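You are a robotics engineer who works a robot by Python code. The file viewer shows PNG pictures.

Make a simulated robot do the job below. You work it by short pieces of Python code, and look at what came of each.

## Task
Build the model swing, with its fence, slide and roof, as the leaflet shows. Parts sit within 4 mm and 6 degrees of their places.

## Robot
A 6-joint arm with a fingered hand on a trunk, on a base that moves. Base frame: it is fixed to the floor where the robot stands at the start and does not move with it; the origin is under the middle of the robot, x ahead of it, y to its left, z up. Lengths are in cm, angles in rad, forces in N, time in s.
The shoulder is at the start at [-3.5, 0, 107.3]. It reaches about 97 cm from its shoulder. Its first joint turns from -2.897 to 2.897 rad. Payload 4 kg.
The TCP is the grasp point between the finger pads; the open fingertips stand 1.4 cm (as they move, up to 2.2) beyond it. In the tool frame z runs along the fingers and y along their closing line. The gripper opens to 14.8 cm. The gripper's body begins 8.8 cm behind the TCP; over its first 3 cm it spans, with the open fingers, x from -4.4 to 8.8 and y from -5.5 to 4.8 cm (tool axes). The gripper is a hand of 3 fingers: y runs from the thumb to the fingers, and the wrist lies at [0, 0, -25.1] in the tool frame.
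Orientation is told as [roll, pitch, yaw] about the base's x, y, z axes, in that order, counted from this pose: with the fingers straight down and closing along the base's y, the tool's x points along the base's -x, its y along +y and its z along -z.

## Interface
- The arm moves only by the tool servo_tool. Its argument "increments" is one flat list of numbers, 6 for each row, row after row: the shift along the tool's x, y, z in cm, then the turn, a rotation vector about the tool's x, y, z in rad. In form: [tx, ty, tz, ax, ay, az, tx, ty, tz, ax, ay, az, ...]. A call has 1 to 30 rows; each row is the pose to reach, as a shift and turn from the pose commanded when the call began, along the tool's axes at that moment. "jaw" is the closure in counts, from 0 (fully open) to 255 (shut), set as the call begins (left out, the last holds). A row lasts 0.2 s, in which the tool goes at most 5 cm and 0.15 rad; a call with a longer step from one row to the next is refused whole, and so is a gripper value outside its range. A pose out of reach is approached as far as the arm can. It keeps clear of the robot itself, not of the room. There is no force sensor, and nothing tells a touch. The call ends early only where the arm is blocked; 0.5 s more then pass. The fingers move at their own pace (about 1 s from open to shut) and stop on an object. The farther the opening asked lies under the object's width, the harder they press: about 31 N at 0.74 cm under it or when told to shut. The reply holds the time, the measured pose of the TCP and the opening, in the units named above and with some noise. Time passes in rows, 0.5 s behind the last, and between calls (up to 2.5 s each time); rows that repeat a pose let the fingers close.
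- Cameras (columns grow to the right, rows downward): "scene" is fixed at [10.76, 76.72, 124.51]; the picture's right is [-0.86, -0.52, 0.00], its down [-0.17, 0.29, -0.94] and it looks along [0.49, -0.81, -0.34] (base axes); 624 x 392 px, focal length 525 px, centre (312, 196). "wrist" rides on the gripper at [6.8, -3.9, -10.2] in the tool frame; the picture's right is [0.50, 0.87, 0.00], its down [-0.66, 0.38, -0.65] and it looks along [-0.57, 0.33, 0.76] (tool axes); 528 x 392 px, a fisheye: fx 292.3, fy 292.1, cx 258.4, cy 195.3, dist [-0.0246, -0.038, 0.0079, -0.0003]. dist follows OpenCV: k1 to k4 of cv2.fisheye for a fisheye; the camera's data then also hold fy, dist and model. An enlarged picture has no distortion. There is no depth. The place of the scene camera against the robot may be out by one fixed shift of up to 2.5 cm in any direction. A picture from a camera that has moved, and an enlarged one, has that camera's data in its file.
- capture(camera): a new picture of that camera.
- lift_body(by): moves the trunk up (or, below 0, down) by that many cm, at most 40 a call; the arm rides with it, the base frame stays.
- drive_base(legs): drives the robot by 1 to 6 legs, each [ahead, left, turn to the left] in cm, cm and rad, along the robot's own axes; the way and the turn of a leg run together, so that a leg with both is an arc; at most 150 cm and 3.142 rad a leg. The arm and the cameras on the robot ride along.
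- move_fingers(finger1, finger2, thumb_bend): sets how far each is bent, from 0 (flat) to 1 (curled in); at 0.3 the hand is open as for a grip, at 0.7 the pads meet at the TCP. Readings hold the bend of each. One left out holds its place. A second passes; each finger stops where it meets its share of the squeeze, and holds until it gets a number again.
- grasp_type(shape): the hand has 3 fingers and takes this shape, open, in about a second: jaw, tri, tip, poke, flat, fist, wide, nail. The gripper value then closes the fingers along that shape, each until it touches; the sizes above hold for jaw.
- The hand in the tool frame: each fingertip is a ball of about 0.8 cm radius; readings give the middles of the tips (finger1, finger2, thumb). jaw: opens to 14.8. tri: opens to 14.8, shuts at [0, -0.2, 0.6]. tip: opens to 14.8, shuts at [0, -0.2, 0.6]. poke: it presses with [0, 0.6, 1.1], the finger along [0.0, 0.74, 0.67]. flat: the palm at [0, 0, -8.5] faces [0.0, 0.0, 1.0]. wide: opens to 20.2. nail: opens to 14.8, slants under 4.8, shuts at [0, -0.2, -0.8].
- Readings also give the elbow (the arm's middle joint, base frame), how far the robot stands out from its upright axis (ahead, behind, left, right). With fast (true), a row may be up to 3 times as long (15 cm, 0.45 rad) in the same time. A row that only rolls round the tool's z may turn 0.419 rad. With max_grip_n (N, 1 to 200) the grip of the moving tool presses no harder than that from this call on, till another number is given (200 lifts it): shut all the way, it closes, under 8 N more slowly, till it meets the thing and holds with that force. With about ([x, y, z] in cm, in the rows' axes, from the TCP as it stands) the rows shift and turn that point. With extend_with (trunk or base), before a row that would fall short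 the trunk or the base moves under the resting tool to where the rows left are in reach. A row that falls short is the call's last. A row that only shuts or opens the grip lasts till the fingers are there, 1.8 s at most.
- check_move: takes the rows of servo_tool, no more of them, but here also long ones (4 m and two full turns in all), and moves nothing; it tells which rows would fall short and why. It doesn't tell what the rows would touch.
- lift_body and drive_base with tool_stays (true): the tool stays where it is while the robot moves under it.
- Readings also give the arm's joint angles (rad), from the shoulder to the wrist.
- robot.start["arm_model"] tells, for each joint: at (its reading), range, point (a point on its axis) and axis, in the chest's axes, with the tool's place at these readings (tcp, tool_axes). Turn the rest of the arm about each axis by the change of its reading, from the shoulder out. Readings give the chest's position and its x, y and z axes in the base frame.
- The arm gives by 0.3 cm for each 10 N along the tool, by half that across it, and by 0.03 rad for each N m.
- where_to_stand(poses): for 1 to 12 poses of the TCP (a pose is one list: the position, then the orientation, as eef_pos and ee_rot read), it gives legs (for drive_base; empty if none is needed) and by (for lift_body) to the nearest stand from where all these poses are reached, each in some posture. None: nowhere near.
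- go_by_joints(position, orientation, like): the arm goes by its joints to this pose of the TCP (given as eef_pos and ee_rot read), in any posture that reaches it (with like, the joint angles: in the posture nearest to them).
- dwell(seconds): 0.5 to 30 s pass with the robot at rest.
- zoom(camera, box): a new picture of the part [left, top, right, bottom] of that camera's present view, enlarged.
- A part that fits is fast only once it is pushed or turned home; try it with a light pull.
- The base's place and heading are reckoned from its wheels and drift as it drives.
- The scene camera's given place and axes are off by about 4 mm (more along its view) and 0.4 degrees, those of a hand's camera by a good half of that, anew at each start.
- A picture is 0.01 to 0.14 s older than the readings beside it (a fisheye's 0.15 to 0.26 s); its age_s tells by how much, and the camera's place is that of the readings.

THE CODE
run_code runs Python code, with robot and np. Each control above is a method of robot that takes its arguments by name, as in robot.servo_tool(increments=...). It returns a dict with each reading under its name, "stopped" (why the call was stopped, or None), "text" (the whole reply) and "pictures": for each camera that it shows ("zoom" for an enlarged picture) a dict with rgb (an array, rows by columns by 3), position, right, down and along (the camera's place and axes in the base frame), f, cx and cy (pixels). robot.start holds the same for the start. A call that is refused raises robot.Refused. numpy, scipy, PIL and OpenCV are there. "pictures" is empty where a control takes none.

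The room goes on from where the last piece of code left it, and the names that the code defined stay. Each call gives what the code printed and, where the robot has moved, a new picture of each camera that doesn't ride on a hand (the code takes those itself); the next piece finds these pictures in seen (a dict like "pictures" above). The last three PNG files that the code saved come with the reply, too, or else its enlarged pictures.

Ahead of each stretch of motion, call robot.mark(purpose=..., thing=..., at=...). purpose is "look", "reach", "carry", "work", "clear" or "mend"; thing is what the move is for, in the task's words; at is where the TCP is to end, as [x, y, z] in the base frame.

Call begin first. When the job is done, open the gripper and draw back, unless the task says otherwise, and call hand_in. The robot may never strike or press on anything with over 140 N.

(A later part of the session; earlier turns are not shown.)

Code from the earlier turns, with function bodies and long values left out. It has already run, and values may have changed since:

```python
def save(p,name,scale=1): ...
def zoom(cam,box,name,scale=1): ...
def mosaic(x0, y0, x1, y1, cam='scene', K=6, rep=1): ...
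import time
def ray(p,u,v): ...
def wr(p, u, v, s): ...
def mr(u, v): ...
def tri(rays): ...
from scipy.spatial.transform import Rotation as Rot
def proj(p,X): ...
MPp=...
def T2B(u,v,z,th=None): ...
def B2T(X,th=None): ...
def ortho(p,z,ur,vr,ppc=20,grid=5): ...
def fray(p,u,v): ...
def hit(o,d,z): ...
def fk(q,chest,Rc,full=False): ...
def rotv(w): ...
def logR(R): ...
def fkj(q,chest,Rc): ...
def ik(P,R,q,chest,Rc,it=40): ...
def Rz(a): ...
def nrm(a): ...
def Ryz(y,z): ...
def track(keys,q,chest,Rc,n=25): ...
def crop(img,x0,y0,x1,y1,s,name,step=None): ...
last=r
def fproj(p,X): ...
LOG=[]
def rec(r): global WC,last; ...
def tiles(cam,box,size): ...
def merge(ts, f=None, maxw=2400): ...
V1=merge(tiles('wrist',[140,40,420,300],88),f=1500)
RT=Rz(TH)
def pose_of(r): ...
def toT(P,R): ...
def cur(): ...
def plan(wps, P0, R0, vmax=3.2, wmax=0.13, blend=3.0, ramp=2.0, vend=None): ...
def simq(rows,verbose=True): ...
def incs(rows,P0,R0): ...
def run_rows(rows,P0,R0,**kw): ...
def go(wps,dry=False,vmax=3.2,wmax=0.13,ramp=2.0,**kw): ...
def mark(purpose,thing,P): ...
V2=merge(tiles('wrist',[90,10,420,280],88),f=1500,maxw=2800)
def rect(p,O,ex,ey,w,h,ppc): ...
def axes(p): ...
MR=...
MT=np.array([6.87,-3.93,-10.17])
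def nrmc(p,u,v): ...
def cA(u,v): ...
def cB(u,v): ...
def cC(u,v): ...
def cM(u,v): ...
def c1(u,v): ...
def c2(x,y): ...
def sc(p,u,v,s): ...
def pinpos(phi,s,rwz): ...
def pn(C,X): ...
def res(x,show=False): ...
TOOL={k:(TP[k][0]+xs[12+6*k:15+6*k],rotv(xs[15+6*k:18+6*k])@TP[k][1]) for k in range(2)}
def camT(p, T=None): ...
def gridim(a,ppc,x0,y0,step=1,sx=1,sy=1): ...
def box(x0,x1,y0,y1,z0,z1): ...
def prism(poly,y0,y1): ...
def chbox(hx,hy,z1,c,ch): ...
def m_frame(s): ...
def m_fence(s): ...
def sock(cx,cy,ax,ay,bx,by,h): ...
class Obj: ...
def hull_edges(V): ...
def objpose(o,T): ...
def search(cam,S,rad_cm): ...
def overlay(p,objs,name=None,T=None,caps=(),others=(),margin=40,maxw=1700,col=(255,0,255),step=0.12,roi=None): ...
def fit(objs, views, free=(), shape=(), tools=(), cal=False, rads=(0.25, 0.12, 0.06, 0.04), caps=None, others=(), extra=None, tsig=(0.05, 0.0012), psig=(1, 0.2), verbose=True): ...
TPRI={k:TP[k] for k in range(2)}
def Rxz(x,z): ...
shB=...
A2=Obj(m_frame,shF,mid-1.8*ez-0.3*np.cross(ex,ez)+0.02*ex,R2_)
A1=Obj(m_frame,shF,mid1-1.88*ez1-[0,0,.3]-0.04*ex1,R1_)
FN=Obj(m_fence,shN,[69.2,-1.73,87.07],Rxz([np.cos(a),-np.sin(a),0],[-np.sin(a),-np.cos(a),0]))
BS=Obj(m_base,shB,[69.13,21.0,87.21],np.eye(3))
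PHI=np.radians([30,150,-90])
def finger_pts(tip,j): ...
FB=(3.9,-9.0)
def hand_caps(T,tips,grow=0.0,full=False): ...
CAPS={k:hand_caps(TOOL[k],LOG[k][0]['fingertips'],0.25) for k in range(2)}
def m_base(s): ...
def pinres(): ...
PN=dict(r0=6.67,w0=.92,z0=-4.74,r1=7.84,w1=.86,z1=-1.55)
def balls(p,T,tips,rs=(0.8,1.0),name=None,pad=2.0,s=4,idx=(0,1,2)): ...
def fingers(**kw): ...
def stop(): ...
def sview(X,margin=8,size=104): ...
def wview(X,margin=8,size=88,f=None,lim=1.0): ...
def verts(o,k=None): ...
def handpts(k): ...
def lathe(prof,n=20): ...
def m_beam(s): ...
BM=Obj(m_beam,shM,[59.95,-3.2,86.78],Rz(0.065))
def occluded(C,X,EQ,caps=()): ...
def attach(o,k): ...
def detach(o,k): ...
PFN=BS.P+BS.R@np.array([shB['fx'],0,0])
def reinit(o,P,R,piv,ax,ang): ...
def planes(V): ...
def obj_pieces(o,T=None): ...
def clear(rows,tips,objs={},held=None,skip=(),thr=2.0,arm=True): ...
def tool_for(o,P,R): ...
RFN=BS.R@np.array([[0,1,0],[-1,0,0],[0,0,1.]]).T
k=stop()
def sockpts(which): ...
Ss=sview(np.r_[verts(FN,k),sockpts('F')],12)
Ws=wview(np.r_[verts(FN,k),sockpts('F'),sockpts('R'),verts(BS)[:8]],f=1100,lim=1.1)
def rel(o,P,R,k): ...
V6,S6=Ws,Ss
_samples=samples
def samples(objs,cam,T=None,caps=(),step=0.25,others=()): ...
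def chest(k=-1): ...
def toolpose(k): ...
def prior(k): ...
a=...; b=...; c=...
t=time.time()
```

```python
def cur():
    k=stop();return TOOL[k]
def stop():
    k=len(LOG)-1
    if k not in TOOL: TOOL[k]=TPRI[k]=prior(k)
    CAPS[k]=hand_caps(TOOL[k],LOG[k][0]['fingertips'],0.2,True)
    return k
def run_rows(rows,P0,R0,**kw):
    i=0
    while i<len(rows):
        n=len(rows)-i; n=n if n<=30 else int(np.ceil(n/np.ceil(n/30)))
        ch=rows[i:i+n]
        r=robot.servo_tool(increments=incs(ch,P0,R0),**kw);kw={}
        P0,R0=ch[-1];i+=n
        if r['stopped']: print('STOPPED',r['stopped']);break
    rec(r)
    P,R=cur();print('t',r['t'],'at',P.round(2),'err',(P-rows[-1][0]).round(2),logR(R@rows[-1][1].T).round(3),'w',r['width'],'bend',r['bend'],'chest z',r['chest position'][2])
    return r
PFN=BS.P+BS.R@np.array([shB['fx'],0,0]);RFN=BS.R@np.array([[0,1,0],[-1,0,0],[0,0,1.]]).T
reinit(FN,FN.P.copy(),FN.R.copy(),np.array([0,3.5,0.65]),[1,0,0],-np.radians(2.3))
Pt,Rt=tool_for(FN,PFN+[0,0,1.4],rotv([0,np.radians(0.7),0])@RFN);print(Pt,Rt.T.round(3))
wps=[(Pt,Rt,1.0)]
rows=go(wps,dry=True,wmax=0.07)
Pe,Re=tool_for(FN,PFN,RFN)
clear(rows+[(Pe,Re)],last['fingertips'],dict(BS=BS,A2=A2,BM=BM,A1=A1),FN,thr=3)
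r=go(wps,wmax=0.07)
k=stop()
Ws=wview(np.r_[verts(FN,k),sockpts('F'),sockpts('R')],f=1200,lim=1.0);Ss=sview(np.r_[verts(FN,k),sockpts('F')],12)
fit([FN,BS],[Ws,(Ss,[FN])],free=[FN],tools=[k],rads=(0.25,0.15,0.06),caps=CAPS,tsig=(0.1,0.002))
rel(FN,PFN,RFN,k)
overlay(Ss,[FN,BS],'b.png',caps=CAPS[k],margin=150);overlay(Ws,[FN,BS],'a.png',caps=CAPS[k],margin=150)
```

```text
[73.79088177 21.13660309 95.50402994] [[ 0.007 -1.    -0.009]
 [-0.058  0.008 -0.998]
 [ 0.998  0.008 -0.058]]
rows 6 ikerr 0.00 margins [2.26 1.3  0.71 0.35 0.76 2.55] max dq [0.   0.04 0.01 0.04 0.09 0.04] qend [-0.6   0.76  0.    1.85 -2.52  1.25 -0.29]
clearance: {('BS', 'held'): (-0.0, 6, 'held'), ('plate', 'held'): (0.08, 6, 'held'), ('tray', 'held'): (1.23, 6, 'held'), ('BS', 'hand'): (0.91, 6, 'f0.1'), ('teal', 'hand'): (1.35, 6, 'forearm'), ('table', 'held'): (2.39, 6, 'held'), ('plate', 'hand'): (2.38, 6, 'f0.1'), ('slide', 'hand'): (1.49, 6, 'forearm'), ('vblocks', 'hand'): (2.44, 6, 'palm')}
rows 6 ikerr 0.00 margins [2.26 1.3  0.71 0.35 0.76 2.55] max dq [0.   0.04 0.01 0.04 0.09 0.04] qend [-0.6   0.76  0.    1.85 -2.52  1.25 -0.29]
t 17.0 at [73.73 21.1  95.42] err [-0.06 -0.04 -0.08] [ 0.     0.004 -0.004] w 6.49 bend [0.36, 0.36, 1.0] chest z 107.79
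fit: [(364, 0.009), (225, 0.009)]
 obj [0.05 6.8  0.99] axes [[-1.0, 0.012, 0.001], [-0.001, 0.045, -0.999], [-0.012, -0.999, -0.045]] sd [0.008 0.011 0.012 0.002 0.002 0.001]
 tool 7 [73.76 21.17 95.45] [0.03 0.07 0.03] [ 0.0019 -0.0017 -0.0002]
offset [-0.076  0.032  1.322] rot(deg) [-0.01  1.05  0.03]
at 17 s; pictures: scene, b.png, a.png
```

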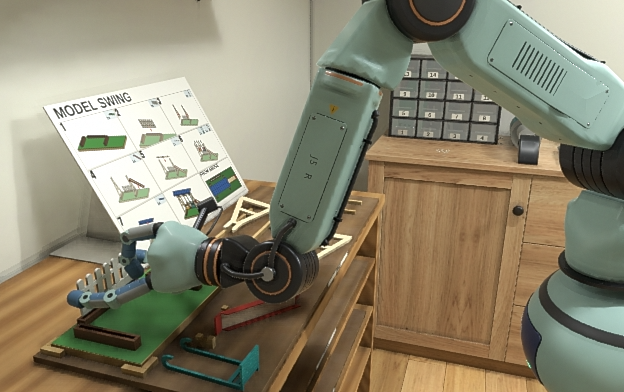

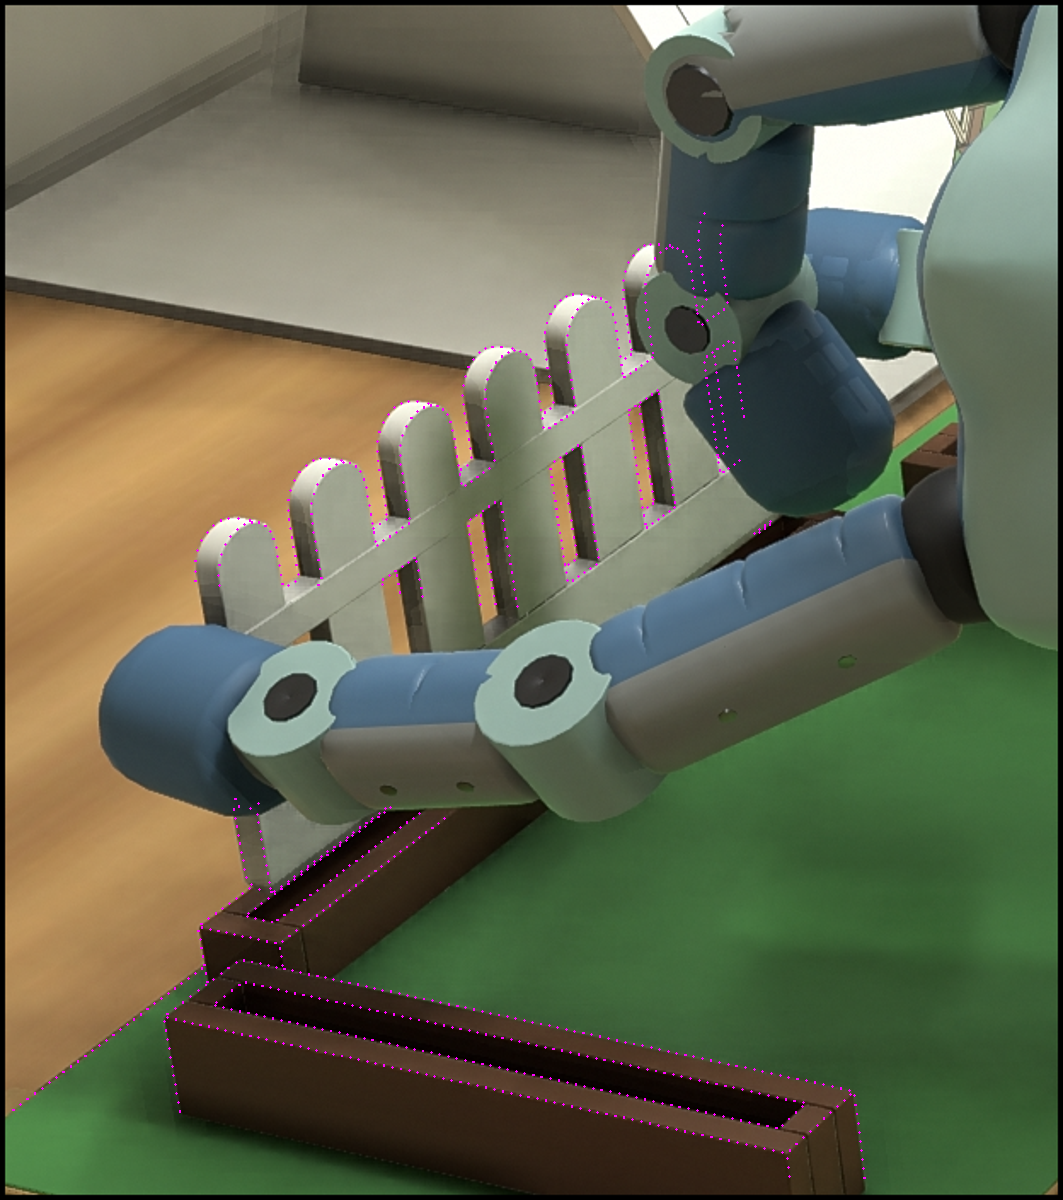

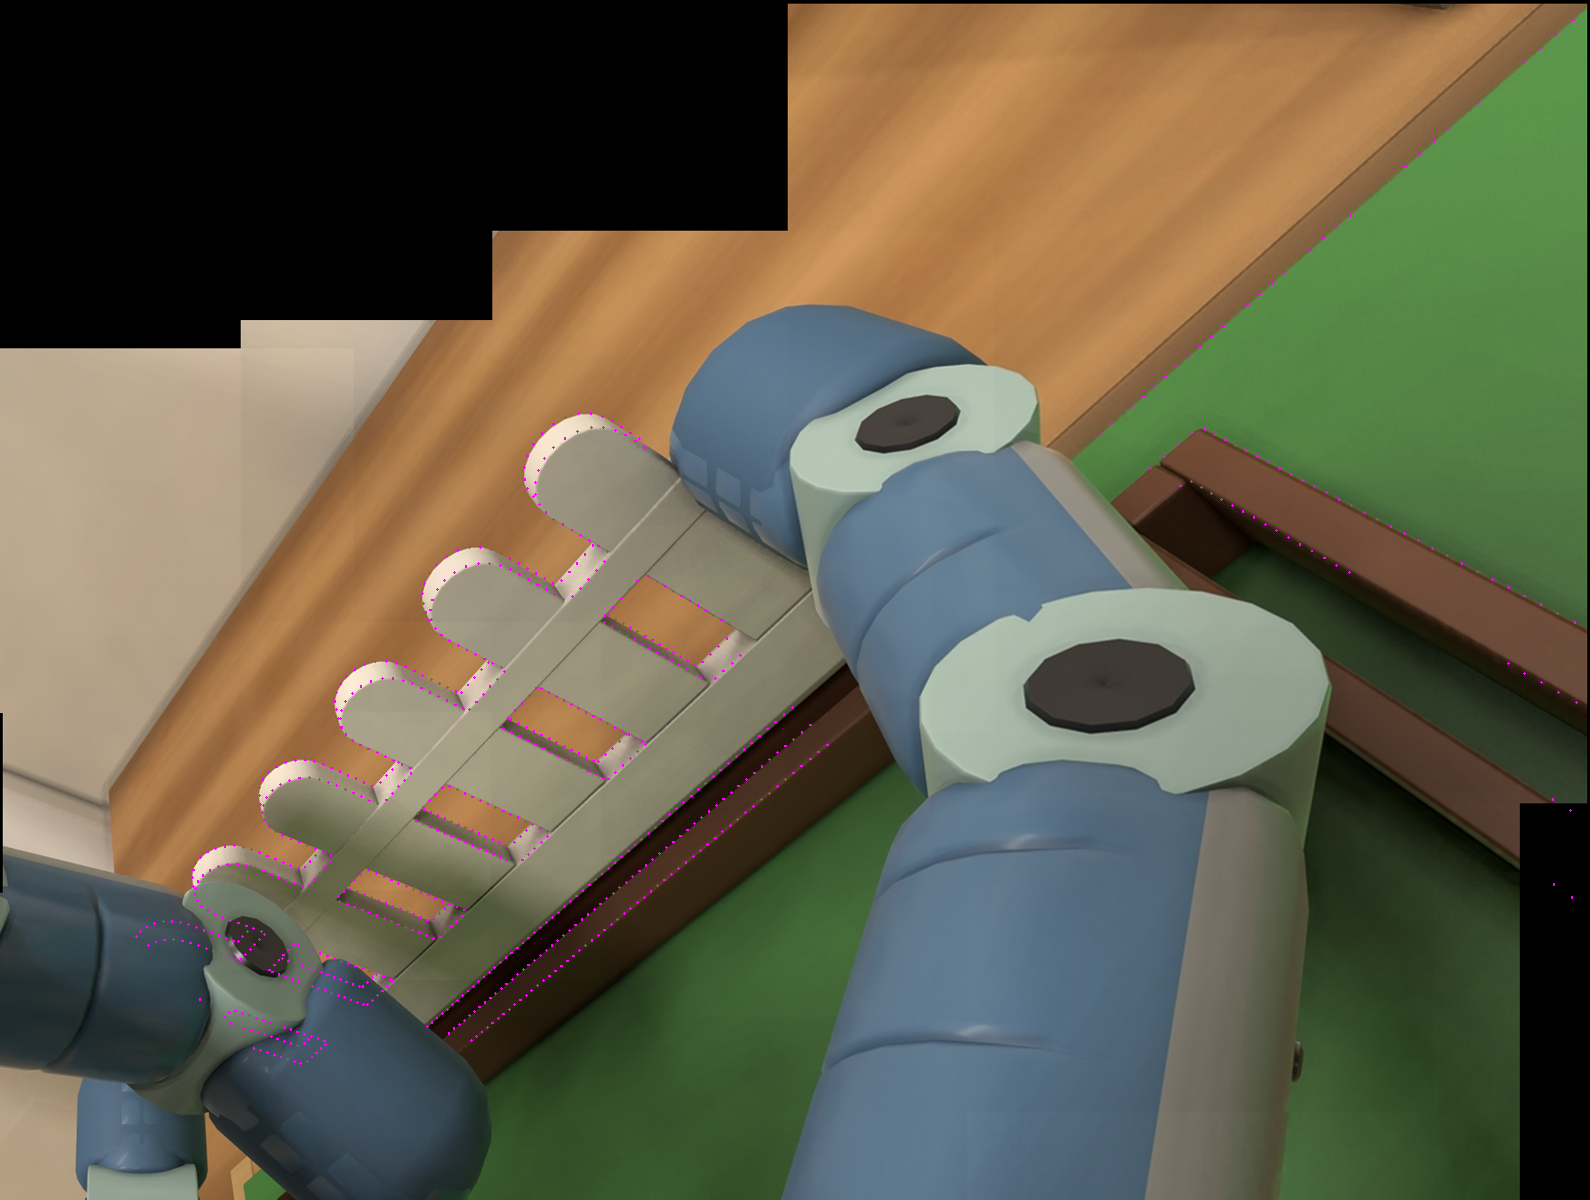

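```python
P,R=cur()
r=go([(P+[0.05,-0.03,-0.2],R,0.3),(P+[0.04,-0.03,-1.27],R,0.4)],ramp=1.0)
k=stop()
Ws=wview(np.r_[verts(FN,k),sockpts('F'),sockpts('R')],f=1200,lim=1.0);Ss=sview(np.r_[verts(FN,k),sockpts('F')],12)
fit([FN,BS],[Ws,(Ss,[FN])],free=[FN],tools=[k],rads=(0.25,0.15,0.06),caps=CAPS,tsig=(0.1,0.002))
rel(FN,PFN,RFN,k)
overlay(Ss,[FN,BS],'b.png',caps=CAPS[k],margin=150)
```

```text
rows 5 ikerr 0.00 margins [2.26 1.27 0.72 0.35 0.75 2.7 ] max dq [0.   0.01 0.   0.   0.01 0.  ] qend [-0.6   0.79  0.    1.84 -2.51  1.26 -0.28]
t 18.3 at [73.87 21.11 94.25] err [ 0.07 -0.03  0.07] [-0.002  0.002 -0.001] w 6.49 bend [0.36, 0.36, 1.0] chest z 107.79
fit: [(342, 0.007), (214, 0.01)]
 obj [0.06 6.8  0.95] axes [[-1.0, 0.012, 0.004], [-0.003, 0.034, -0.999], [-0.012, -0.999, -0.034]] sd [0.008 0.011 0.014 0.003 0.002 0.001]
 tool 8 [73.9  21.15 94.27] [0.03 0.04 0.02] [-0.0001 -0.0013  0.0004]
offset [ 0.018 -0.002  0.136] rot(deg) [-0.15  1.74 -0.12]
at 18 s; pictures: scene, b.png
```

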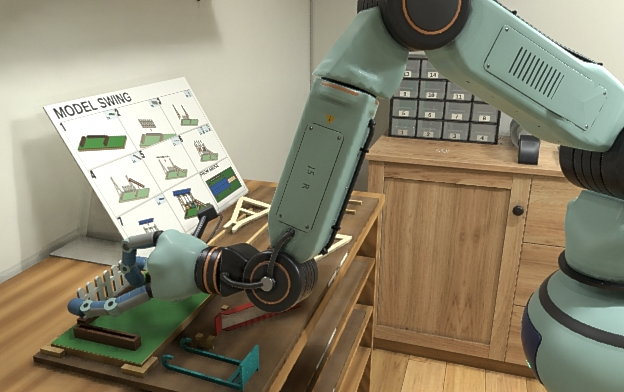

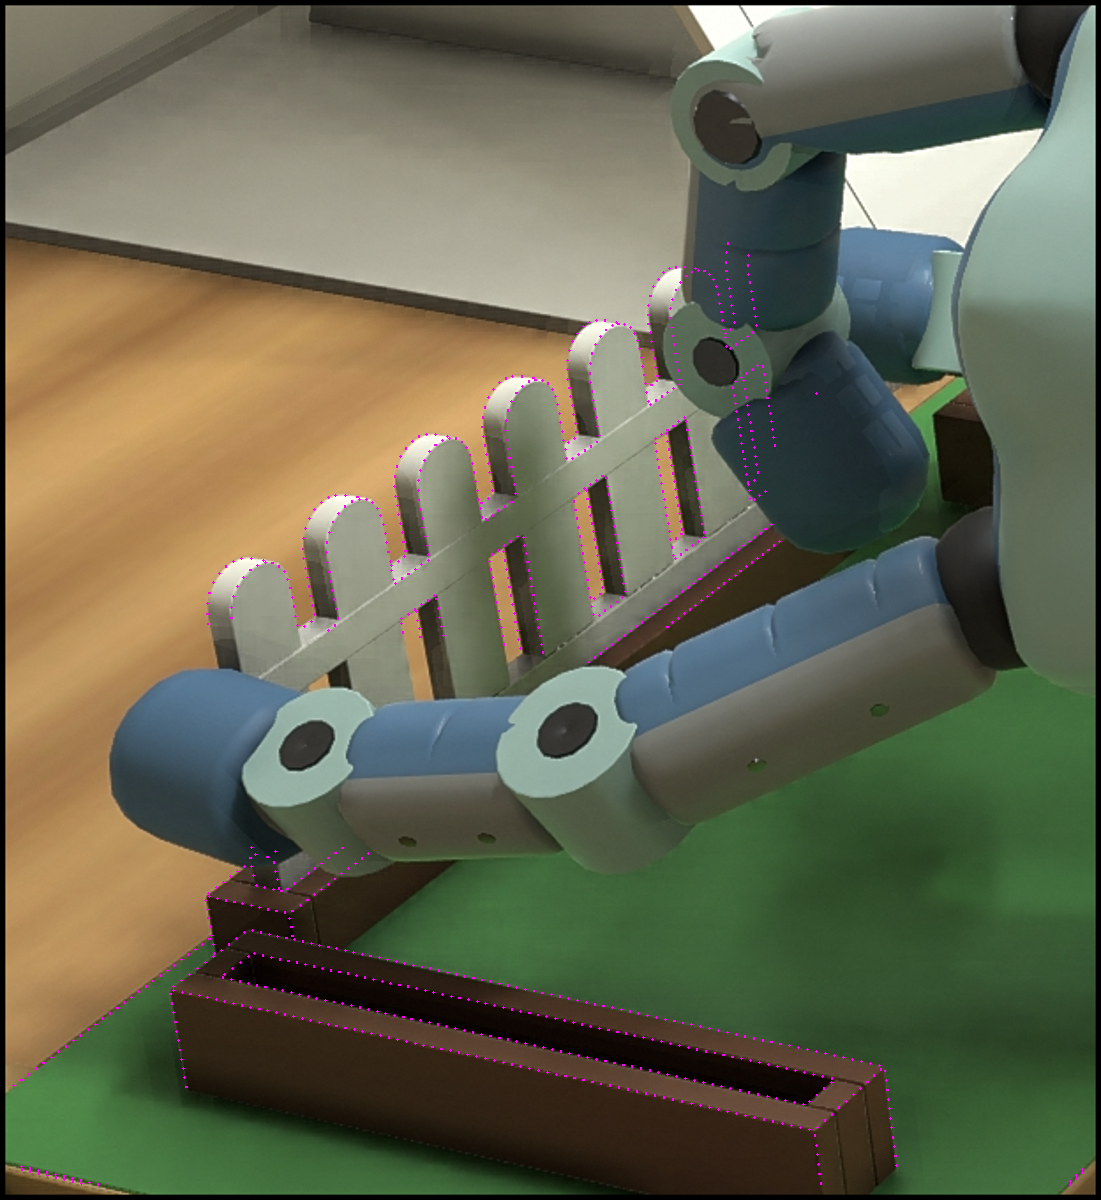

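```python
P,R=cur()
r=go([(P+[-0.05,0,-0.16],R,0.3)],ramp=0.5)
mark('clear','fence',P+[-5,-2,6])
r=fingers(finger1=0.32,finger2=0.32)
P,R=cur()
Rup=rotv([0,0.3,0])@R
r=go([(P+[-0.8,0,1.5],R,1.5),(P+[-5,-2,6],Rup,3)],ramp=1.5)
k=stop()
FN.hand=False;FN.P=PFN.copy();FN.R=RFN.copy()
Ws=wview(np.r_[verts(FN,k),sockpts('F'),sockpts('R')],f=1200,lim=1.0);Ss=sview(np.r_[verts(FN,k),sockpts('F')],12)
fit([FN,BS],[Ws,(Ss,[FN])],free=[FN],tools=[k],rads=(0.2,0.1,0.06),caps=CAPS,tsig=(0.1,0.002))
rel(FN,PFN,RFN,k)
overlay(Ss,[FN,BS],'b.png',caps=CAPS[k],margin=150)
```

```text
rows 2 ikerr 0.00 margins [2.26 1.26 0.73 0.35 0.75 2.72] max dq [0. 0. 0. 0. 0. 0.] qend [-0.6   0.8   0.    1.84 -2.51  1.26 -0.28]
t 18.9 at [73.69 21.04 94.14] err [-0.15 -0.11  0.03] [ 0.001  0.001 -0.001] w 6.49 bend [0.36, 0.36, 1.0] chest z 107.79
None [0.32, 0.32, 1.0] [[6.85, 3.97, 0.62], [-6.66, 3.92, 0.61], [-0.05, 2.57, -4.47]] 7.08 fingers
rows 6 ikerr 0.00 margins [2.23 1.26 0.53 0.35 0.75 2.51] max dq [0.01 0.12 0.06 0.08 0.14 0.08] qend [-0.63  0.43  0.    2.04 -2.28  0.87 -0.49]
t 21.8 at [ 68.64  19.06 100.  ] err [-0.08  0.03 -0.12] [-0.001 -0.006  0.006] w 7.13 bend [0.32, 0.32, 1.0] chest z 107.79
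fit: [(526, 0.009), (266, 0.009)]
 obj [74.38 21.14 87.32] axes [[-0.002, 1.0, -0.001], [-0.998, -0.002, 0.055], [0.055, 0.002, 0.998]] sd [0.008 0.007 0.007 0.001 0.002 0.001]
 tool 11 [ 68.64  19.04 100.08] [ 0.   -0.02  0.09] [ 0.0004 -0.0015  0.0007]
offset [-0.033 -0.021  0.03 ] rot(deg) [-0.08  3.34  0.  ]
at 22 s; pictures: scene, b.png
```

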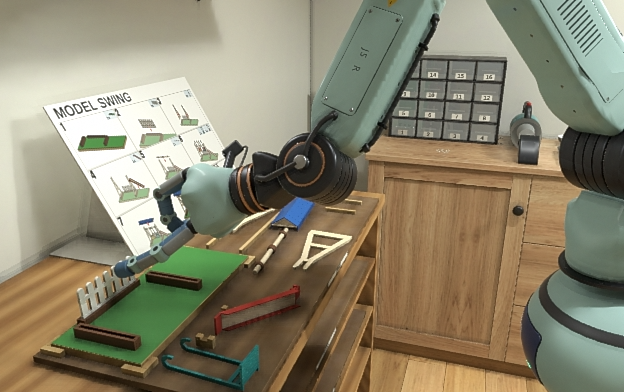

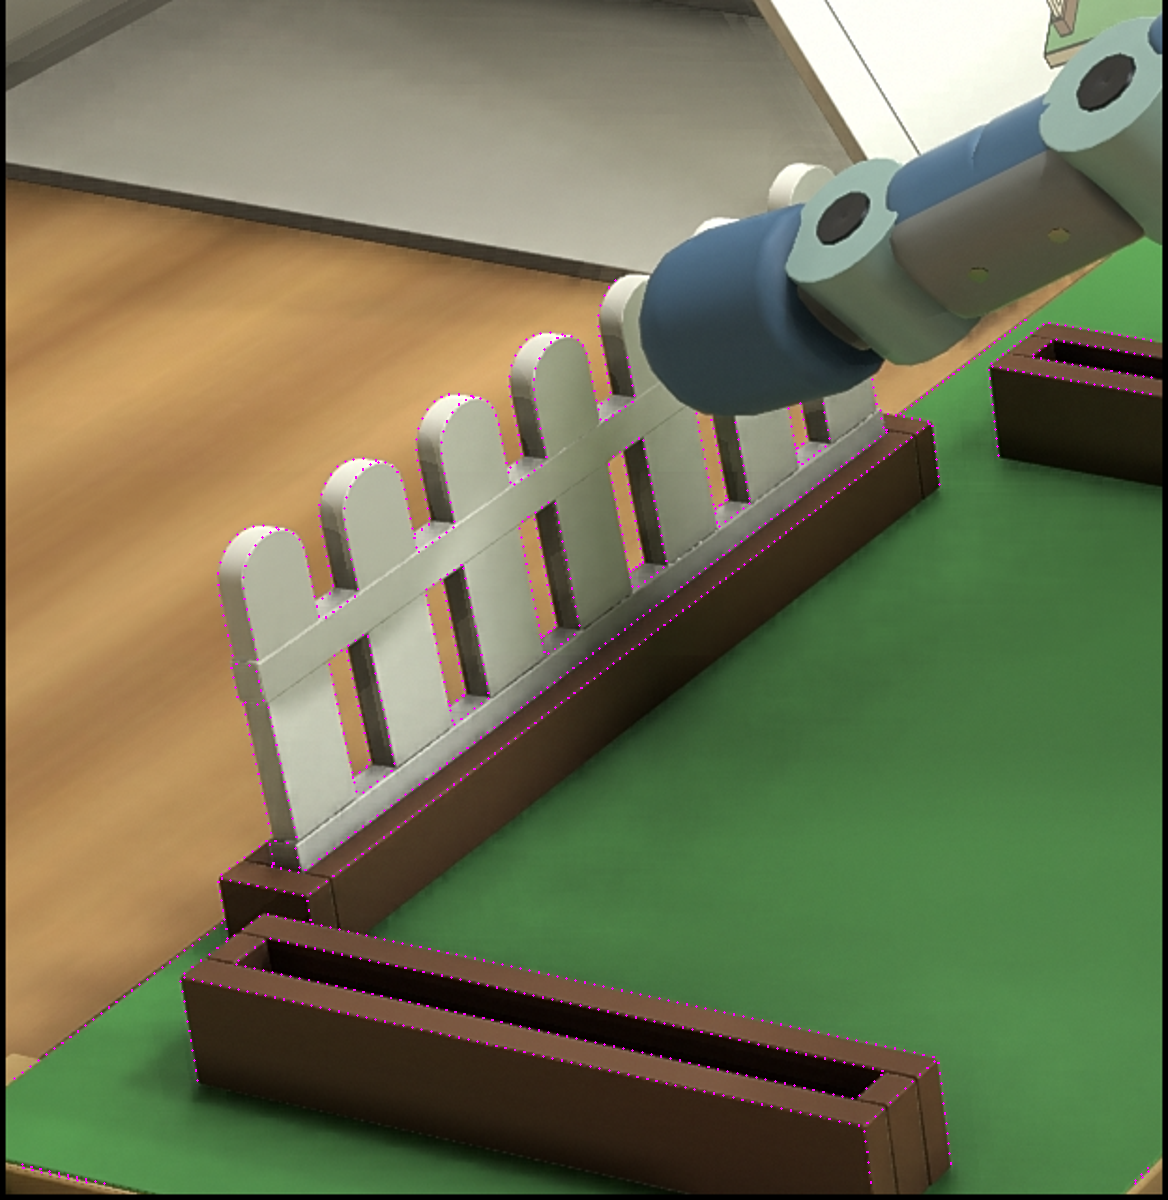

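```python
from scipy.optimize import fsolve
def outl(z,rb=0.8): return np.maximum(1.2+rb,1.2+rb*1.037+(12-z)*2.8/10.2)
def tips2d(c,psi,r):
    # frame coords (x across, z up). tool x -> +z_f, tool y -> +x_f, turned by psi
    ex=np.array([-np.sin(psi),np.cos(psi)]);ey=np.array([np.cos(psi),np.sin(psi)])
    return [c+r*(np.cos(f)*ex+np.sin(f)*ey) for f in PHI],ex,ey
def geq(x):
    t,_,_=tips2d(x[:2],x[2],x[3]);return [t[0][0]-outl(t[0][1]),t[1][0]-outl(t[1][1]),-t[2][0]-outl(t[2][1]),t[0][1]-14.7]
G=fsolve(geq,[0.7,12.3,0.1,2.8]);print(G,tips2d(G[:2],G[2],G[3])[0])
def frame_grip(o,yoff,ztip):
    _,ex,ey=tips2d(G[:2],G[2],G[3]);n=o.R[:,1]*np.sign(o.R[2,1])
    R=Ryz(o.R[:,0]*ey[0]+o.R[:,2]*ey[1],-n)
    return o.P+o.R[:,0]*G[0]+o.R[:,2]*G[1]+n*(yoff+ztip),R
Pg,Rg=frame_grip(A2,0.2,1.2);print(Pg,Rg.T.round(2))
def tipsr(r,z): return [[r*np.cos(f),r*np.sin(f),z] for f in PHI]
for r_ in (4,G[3]): print([(Pg+Rg@np.array(t)).round(2) for t in tipsr(r_,1.2)])
P,R=cur();w=logR(Rg@R.T)
Pa=Pg-Rg[:,2]*5
wps=[(P+[-1,-10,1],rotv(.3*w)@R),(Pa+[0,2,3],rotv(.95*w)@R),(Pa,Rg,2.5)]
rows=go(wps,dry=True,wmax=0.14)
OB=dict(BS=BS,FN=FN,A2=A2,BM=BM,A1=A1)
clear(rows,tipsr(8.2,.6),OB,thr=4);clear(rows,tipsr(4,1.3),OB,thr=4)
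```

```text
[ 0.84907485 11.86369139  0.13811722  3.06092719] [array([ 2. , 14.7]), array([2.72992758, 9.44880666]), array([-2.18270304, 11.4422675 ])]
[ 71.7757724  -11.87749453  88.63414664] [[-0.17  0.99 -0.04]
 [ 0.96  0.17  0.2 ]
 [ 0.2  -0.   -0.98]]
[array([73.37, -8.12, 87.74]), array([ 74.52, -14.95,  87.98]), array([ 68.16, -12.56,  86.66])]
[array([73.06, -9.01, 87.67]), array([ 73.94, -14.23,  87.86]), array([ 69.07, -12.4 ,  86.85])]
rows 24 ikerr 0.00 margins [2.22 1.57 0.52 0.57 1.09 2.52] max dq [0.06 0.02 0.04 0.13 0.02 0.06] qend [ 0.09  0.49  0.    1.51  0.05  0.76 -0.29]
clearance: {('roof', 'hand'): (1.65, 23, 'f2.2'), ('rails', 'hand'): (3.6, 23, 'f2.2'), ('BM', 'hand'): (3.62, 23, 'f2.2')}
clearance: {('roof', 'hand'): (1.8, 23, 'f2.2'), ('rails', 'hand'): (3.75, 23, 'f2.2')}
at 22 s; pictures: none, as the robot has not moved
```

```python
Pg,Rg=frame_grip(A2,0.0,1.2)
Rg=rotv(A2.R[:,2]*np.radians(6.7))@Rg;print(Rg.T.round(3))
Pa=Pg-Rg[:,2]*4.5+[0,0,0.3]
P,R=cur();w=logR(Rg@R.T)
wps=[(P+[-1,-10,1],rotv(.3*w)@R),(Pa+[0,2,3],rotv(.95*w)@R),(Pa,Rg,2.5)]
mark('reach','frame',Pg)
r=go(wps,wmax=0.14,jaw=145)
print(last['fingertips'],last['shape'])
k=stop()
Ws=wview(np.r_[verts(A2,k),verts(BM)[::9],verts(BS)[:8]],f=1200,lim=0.9);Ss=sview(handpts(k)*0.6+0.4*TOOL[k][0]+[0,0,-2],10)
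fit([A2,BS,BM],[Ws],tools=[k],rads=(0.2,0.1,0.05),caps=CAPS,tsig=(0.1,0.002))
overlay(Ws,[A2,BS],'a.png',caps=CAPS[k]);save(Ss,'b.png',1.5);balls(Ss,TOOL[k],last['fingertips'],name='c.png',rs=(0.8,),pad=2.5)
```

```text
[[-0.168  0.986 -0.019]
 [ 0.982  0.169  0.086]
 [ 0.088 -0.004 -0.996]]
rows 24 ikerr 0.00 margins [2.22 1.48 0.52 0.57 1.02 2.52] max dq [0.06 0.03 0.04 0.11 0.02 0.04] qend [ 0.08  0.58  0.    1.34  0.02  0.96 -0.26]
t 27.0 at [ 71.39 -11.97  93.04] err [-0.03 -0.11 -0.18] [-0.003  0.008 -0.008] w 6.35 bend [0.53, 0.53, 0.53] chest z 107.79
[[3.37, 2.01, 0.57], [-3.36, 2.0, 0.56], [0.02, -3.94, 0.58]] jaw
fit: [(366, 0.005)]
 tool 12 [ 71.48 -11.7   93.36] [0.09 0.27 0.32] [0.0003 0.0004 0.0029]
at 27 s; pictures: scene, a.png, b.png, c.png
```

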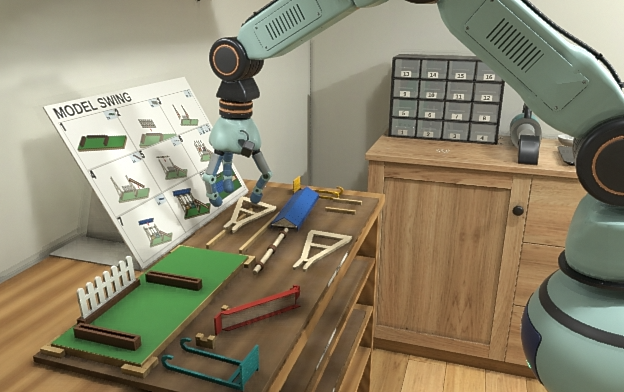

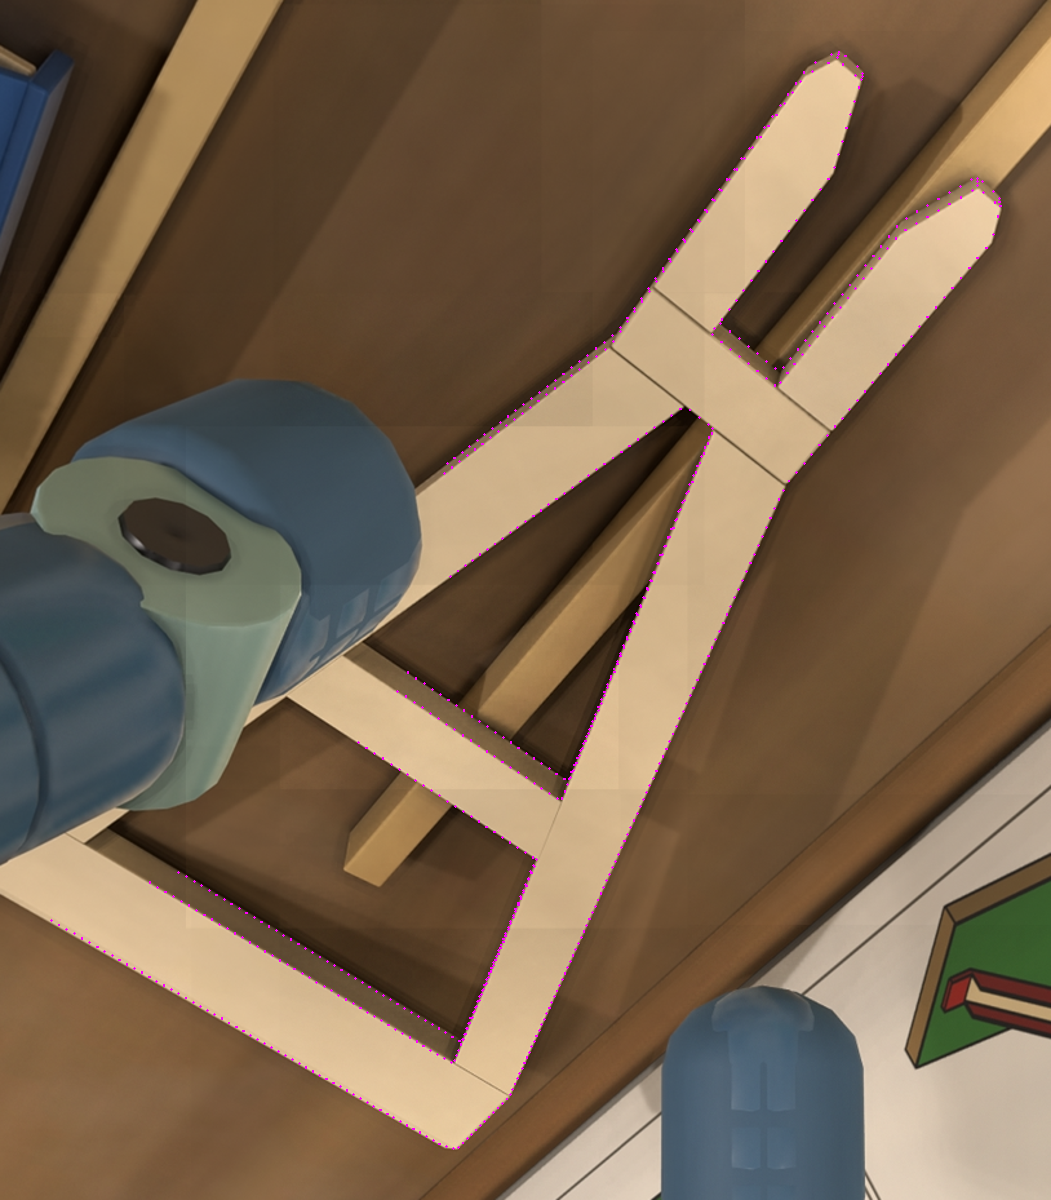

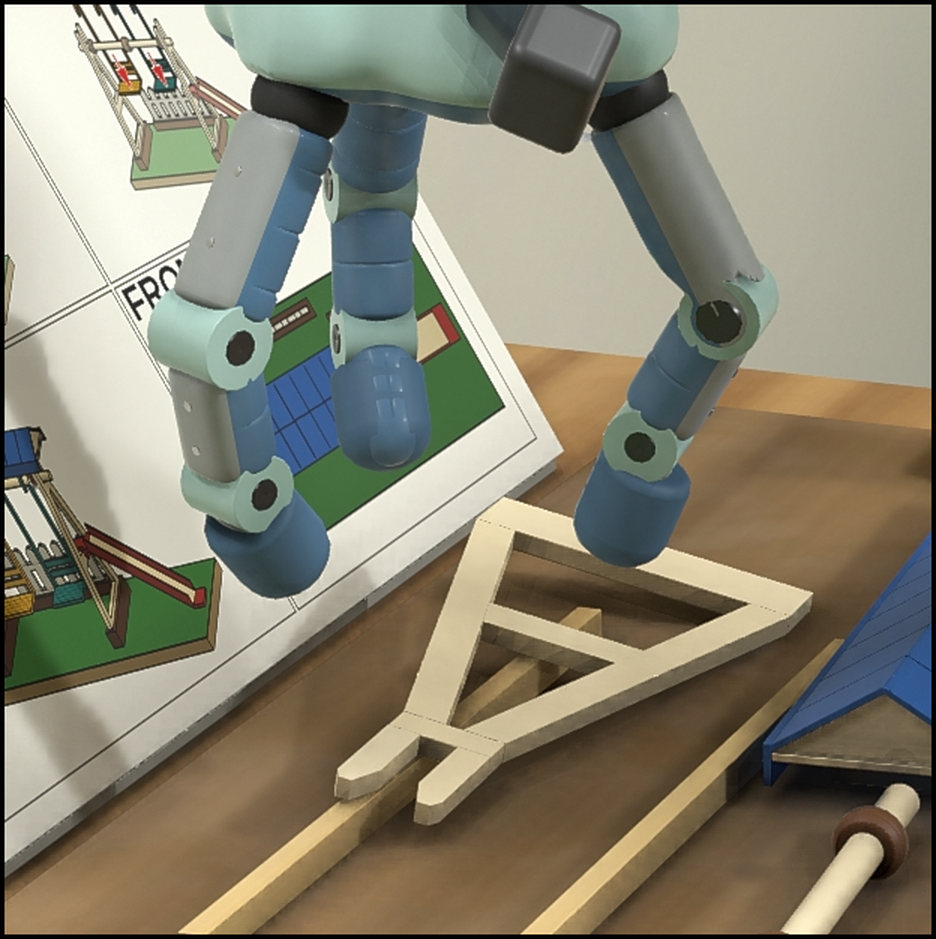

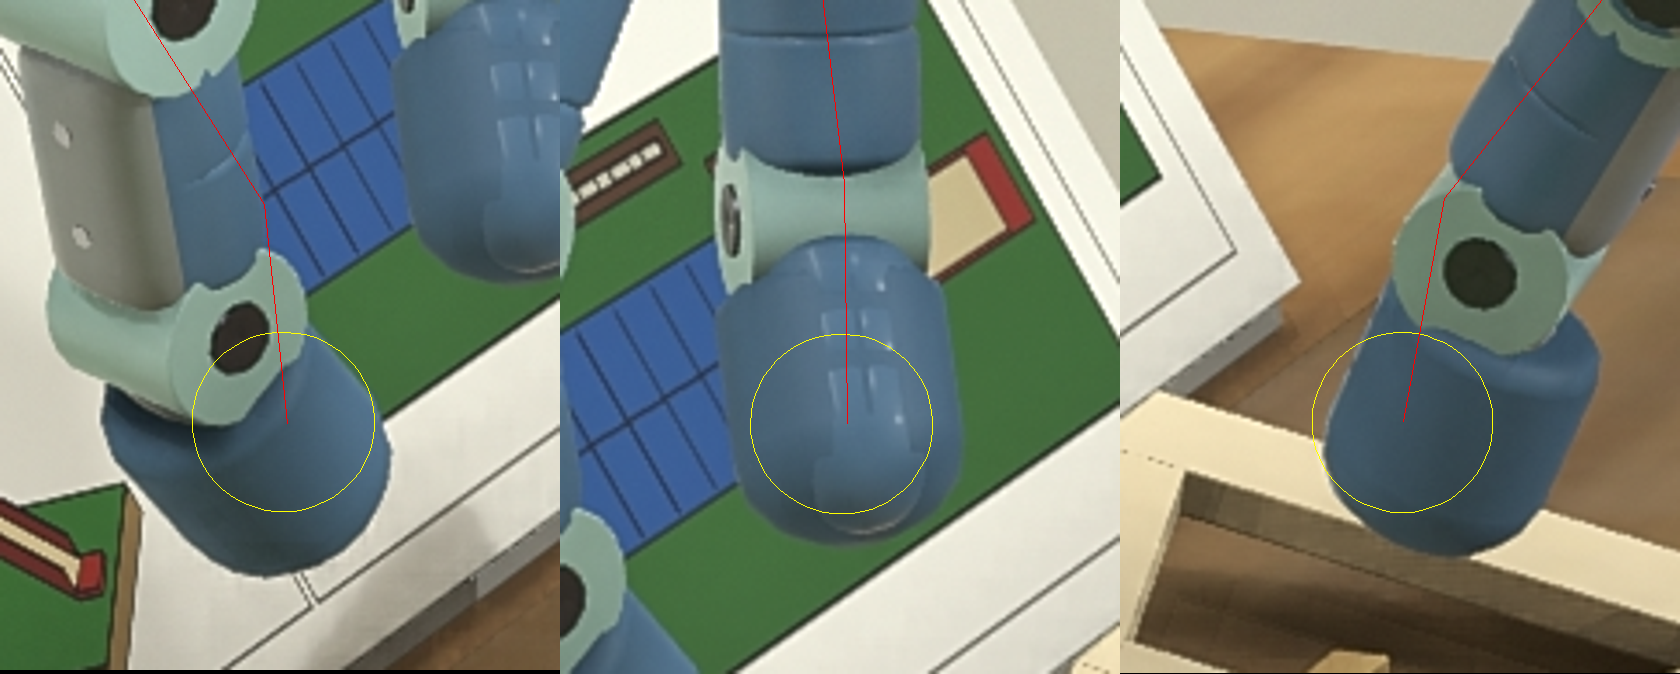

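```python
k=len(LOG)-1;print(k,last['t'],TPRI[k][0].round(2),TOOL[k][0].round(2))
w2=robot.capture(camera='wrist');print(w2['text'],w2['taken'],w2['pictures']['wrist']['position'],WC['position'],w2['pictures']['wrist']['age_s'])
TOOL[k]=TPRI[k]
Ws=wview(np.r_[verts(A2,k),verts(BM)[::9],verts(BS)[:8]],f=1200,lim=0.9);Ss=sview(handpts(k)*0.6+0.4*TOOL[k][0]+[0,0,-2],10)
fit([A2,BS,BM],[Ws],tools=[k],rads=(0.3,0.2,0.1,0.05),caps=CAPS,tsig=(0.1,0.002))
Tw=TOOL[k]
overlay(Ss,[A2],'a.png',margin=200);balls(Ss,TPRI[k],last['fingertips'],name='c.png',rs=(0.8,),pad=2.5)
```

```text
12 27.0 [ 71.39 -11.97  93.04] [ 71.48 -11.7   93.36]
taken  [ 65.16   9.33 102.66] [ 65.16   9.33 102.66] 0.213
fit: [(370, 0.005)]
 tool 12 [ 71.48 -11.7   93.36] [0.09 0.27 0.32] [0.0005 0.0006 0.003 ]
at 27 s; pictures: a.png, c.png
```

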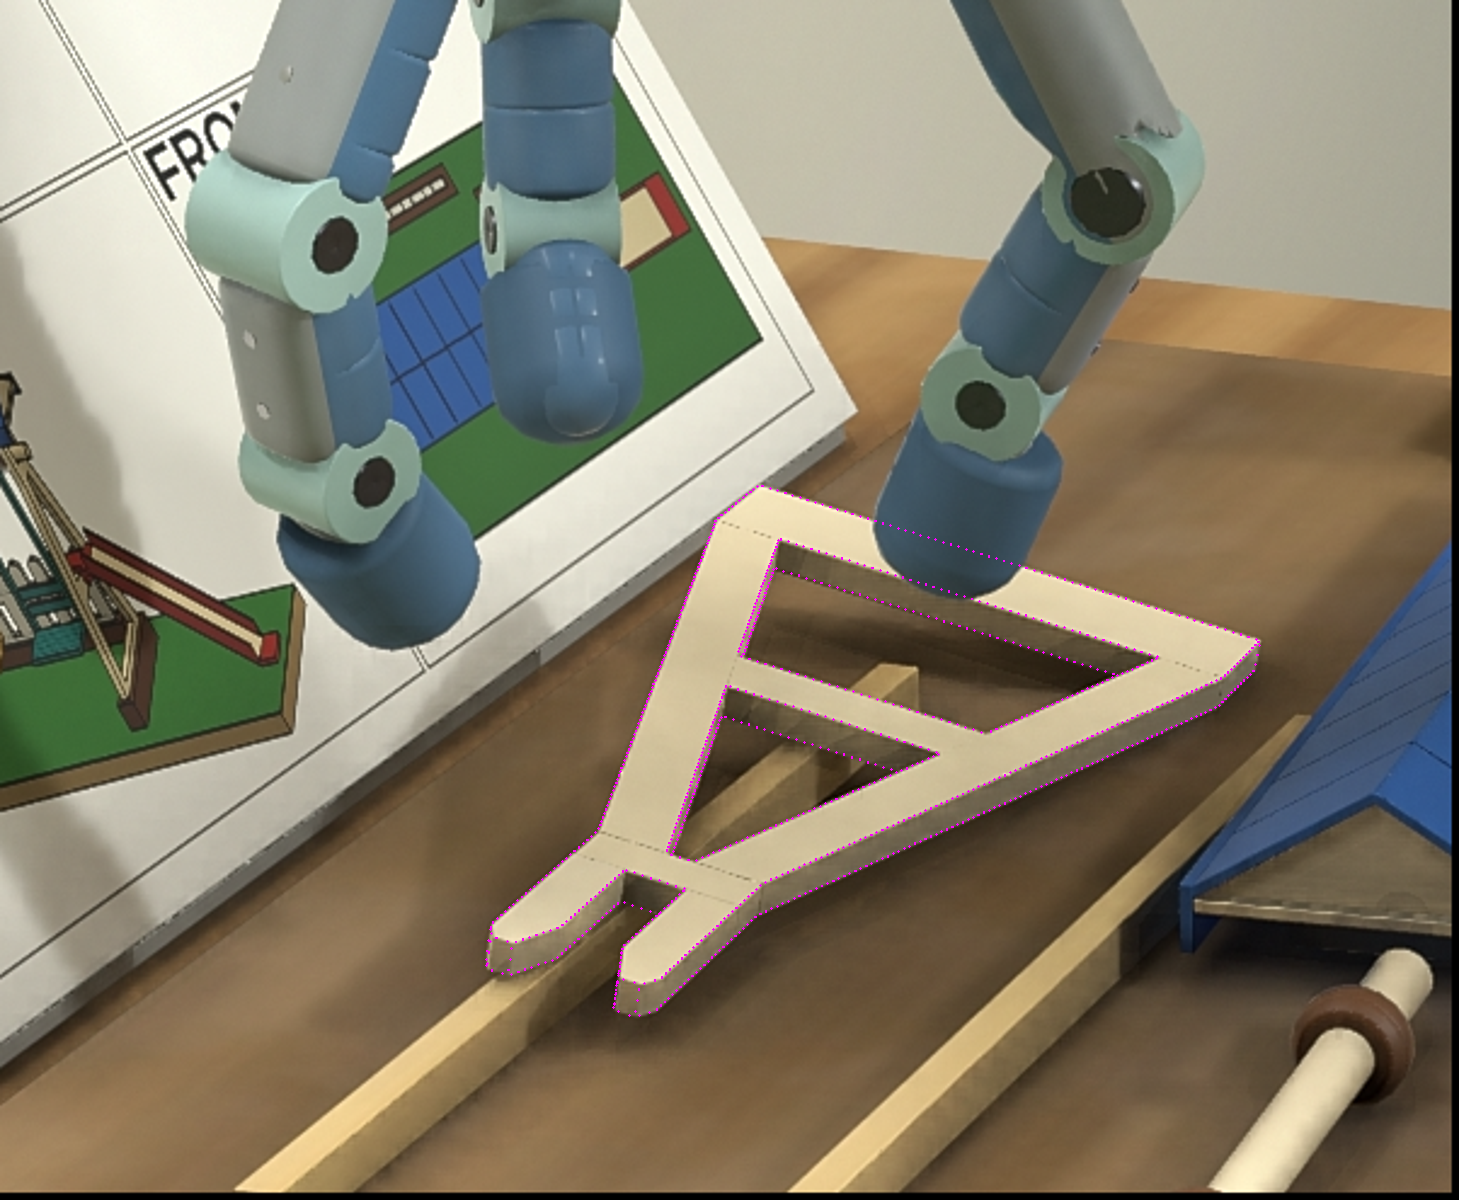

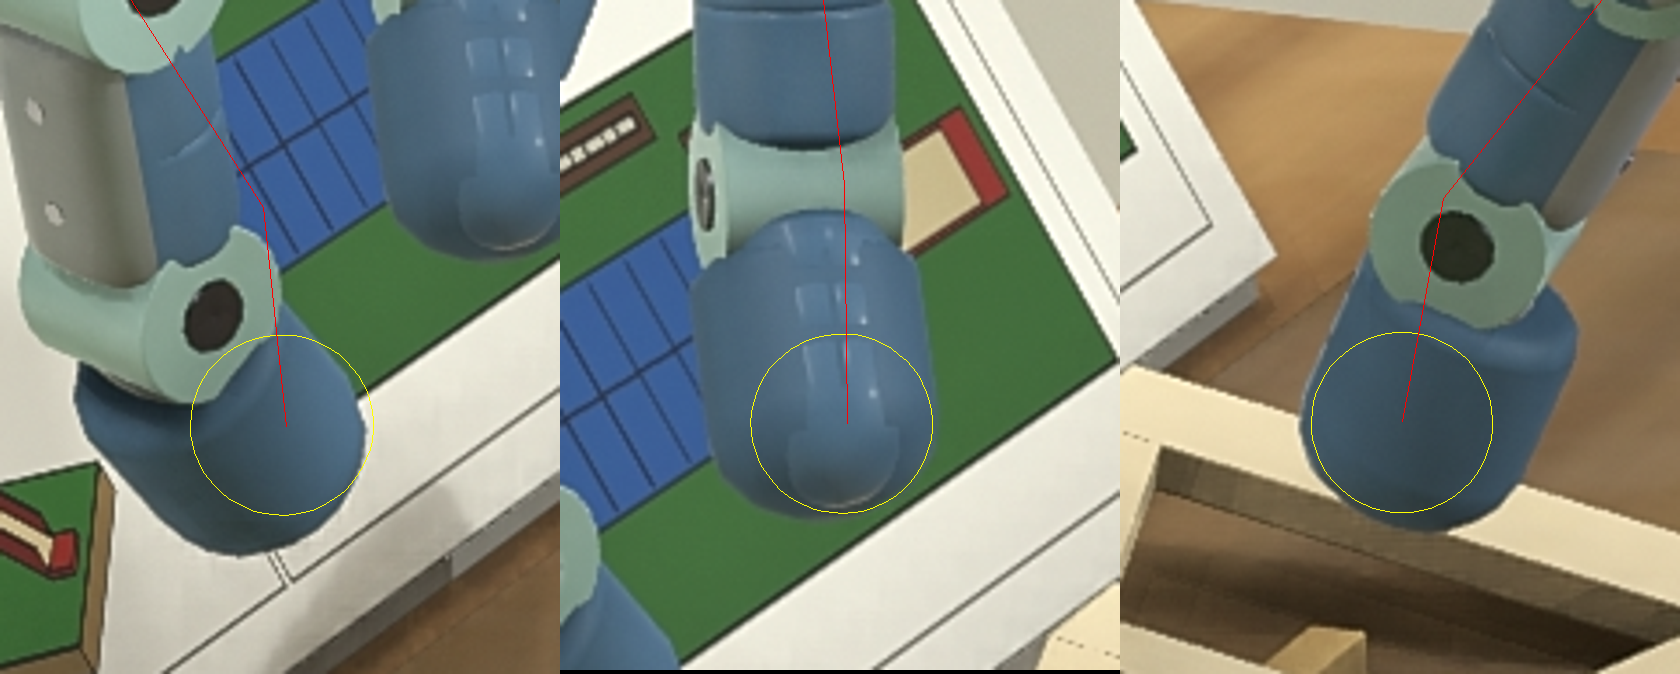

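```python
TOOL[k]=TPRI[k]
def soften(rows,P0,R0,f=0.9):
    a=rows[-2] if len(rows)>1 else (P0,R0);b=rows[-1];w=logR(b[1]@a[1].T)
    return rows[:-1]+[(a[0]+f*(b[0]-a[0]),rotv(f*w)@a[1]),b]
def go(wps,dry=False,vmax=3.2,wmax=0.13,ramp=2.0,settle=True,**kw):
    P0,R0=cur();rows=plan(wps,P0,R0,vmax,wmax,ramp=ramp)
    if settle: rows=soften(rows,P0,R0)
    qs,em,marg=simq(rows)
    if dry: return rows
    assert em<0.1 and marg.min()>0.01
    return run_rows(rows,P0,R0,**kw)
FA3=58
def finger_pts(tip,j):
    e=np.array([np.cos(PHI[j]),np.sin(PHI[j]),0]);r=np.array(tip)@e;z=tip[2]
    a3=np.radians(np.interp(r,[-3,0.8,3.9,7.1,8.2],[-110,-42,-28,-5,9.5]))
    d=np.array([r-2.18*np.sin(a3),z-2.18*np.cos(a3)]);b=np.array(FB);L1,L2=np.hypot(6.67-FB[0],-4.74-FB[1]),3.4
    D=np.linalg.norm(d-b);D=min(D,L1+L2-1e-6);a=(L1**2-L2**2+D**2)/(2*D);h=np.sqrt(max(L1**2-a*a,0));u=nrm(d-b);m=b+a*u+h*np.array([u[1],-u[0]])
    return [x[0]*e+np.array([0,0,x[1]]) for x in (b,m,d,(r,z))]
Pg,_=frame_grip(A2,0.0,0.58)
th=Pg+Rg@np.array(tipsr(G[3],.58)[2]);Pg=Pg+[0,0,87.02-th[2]]
tp=[A2.R.T@(Pg+Rg@np.array(t)-A2.P) for t in tipsr(G[3],.58)]
gap=[tp[0][0]-outl(tp[0][2]),tp[1][0]-outl(tp[1][2]),-tp[2][0]-outl(tp[2][2])];print(np.round(tp,2),np.round(gap,2))
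Pg=Pg+A2.R[:,0]*(0.05-(gap[0]+gap[1])/4+gap[2]/2)
print(Pg,[(A2.R.T@(Pg+Rg@np.array(t)-A2.P)).round(2) for t in last['fingertips']])
r=go([(Pg+[0,0,1.2],Rg,1.5),(Pg,Rg,0.7)])
k=stop()
Ws=wview(np.r_[verts(A2,k),verts(BM)[::9]],f=1200,lim=0.9);Ss=sview(np.r_[verts(A2,k),handpts(k)*0.6+0.4*TOOL[k][0]],6)
fit([A2],[Ws],tools=[k],rads=(0.2,0.1,0.05),caps=CAPS,tsig=(0.1,0.002))
for t in last['fingertips']:
    X=TOOL[k][0]+TOOL[k][1]@np.array(t);x=A2.R.T@(X-A2.P);print(X.round(2),x.round(2),'gap',round(abs(x[0])-outl(x[2]),2))
overlay(Ws,[A2],'a.png',caps=CAPS[k]);overlay(Ss,[A2],'b.png',caps=CAPS[k],margin=120)
```

```text
[[ 1.93  0.1  14.7 ]
 [ 2.66  0.19  9.45]
 [-2.22 -0.39 11.44]] [-0.07 -0.07  0.04]
[ 72.04684089 -11.87451048  87.88248235] [array([ 2.41,  0.14, 15.48]), array([3.32, 0.23, 8.81]), array([-2.98, -0.49, 11.34])]
rows 8 ikerr 0.00 margins [2.78 1.39 1.22 2.84 1.04 2.74] max dq [0.   0.02 0.01 0.   0.03 0.  ] qend [ 0.08  0.67  0.    1.35  0.02  0.87 -0.26]
t 28.8 at [ 72.02 -11.76  88.06] err [-0.03  0.12  0.18] [-0.001 -0.005  0.002] w 6.35 bend [0.53, 0.53, 0.53] chest z 107.79
fit: [(408, 0.003)]
 tool 13 [ 72.11 -11.65  88.16] [0.09 0.11 0.09] [ 0.0021 -0.0003  0.    ]
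[73.56 -7.99 87.71] [ 2.53 -0.14 15.7 ] gap 0.53
[ 74.69 -14.62  87.85] [ 3.45 -0.03  9.04] gap 0.61
[ 68.29 -12.31  87.22] [-2.86 -0.73 11.56] gap 0.71
at 29 s; pictures: scene, a.png, b.png
```

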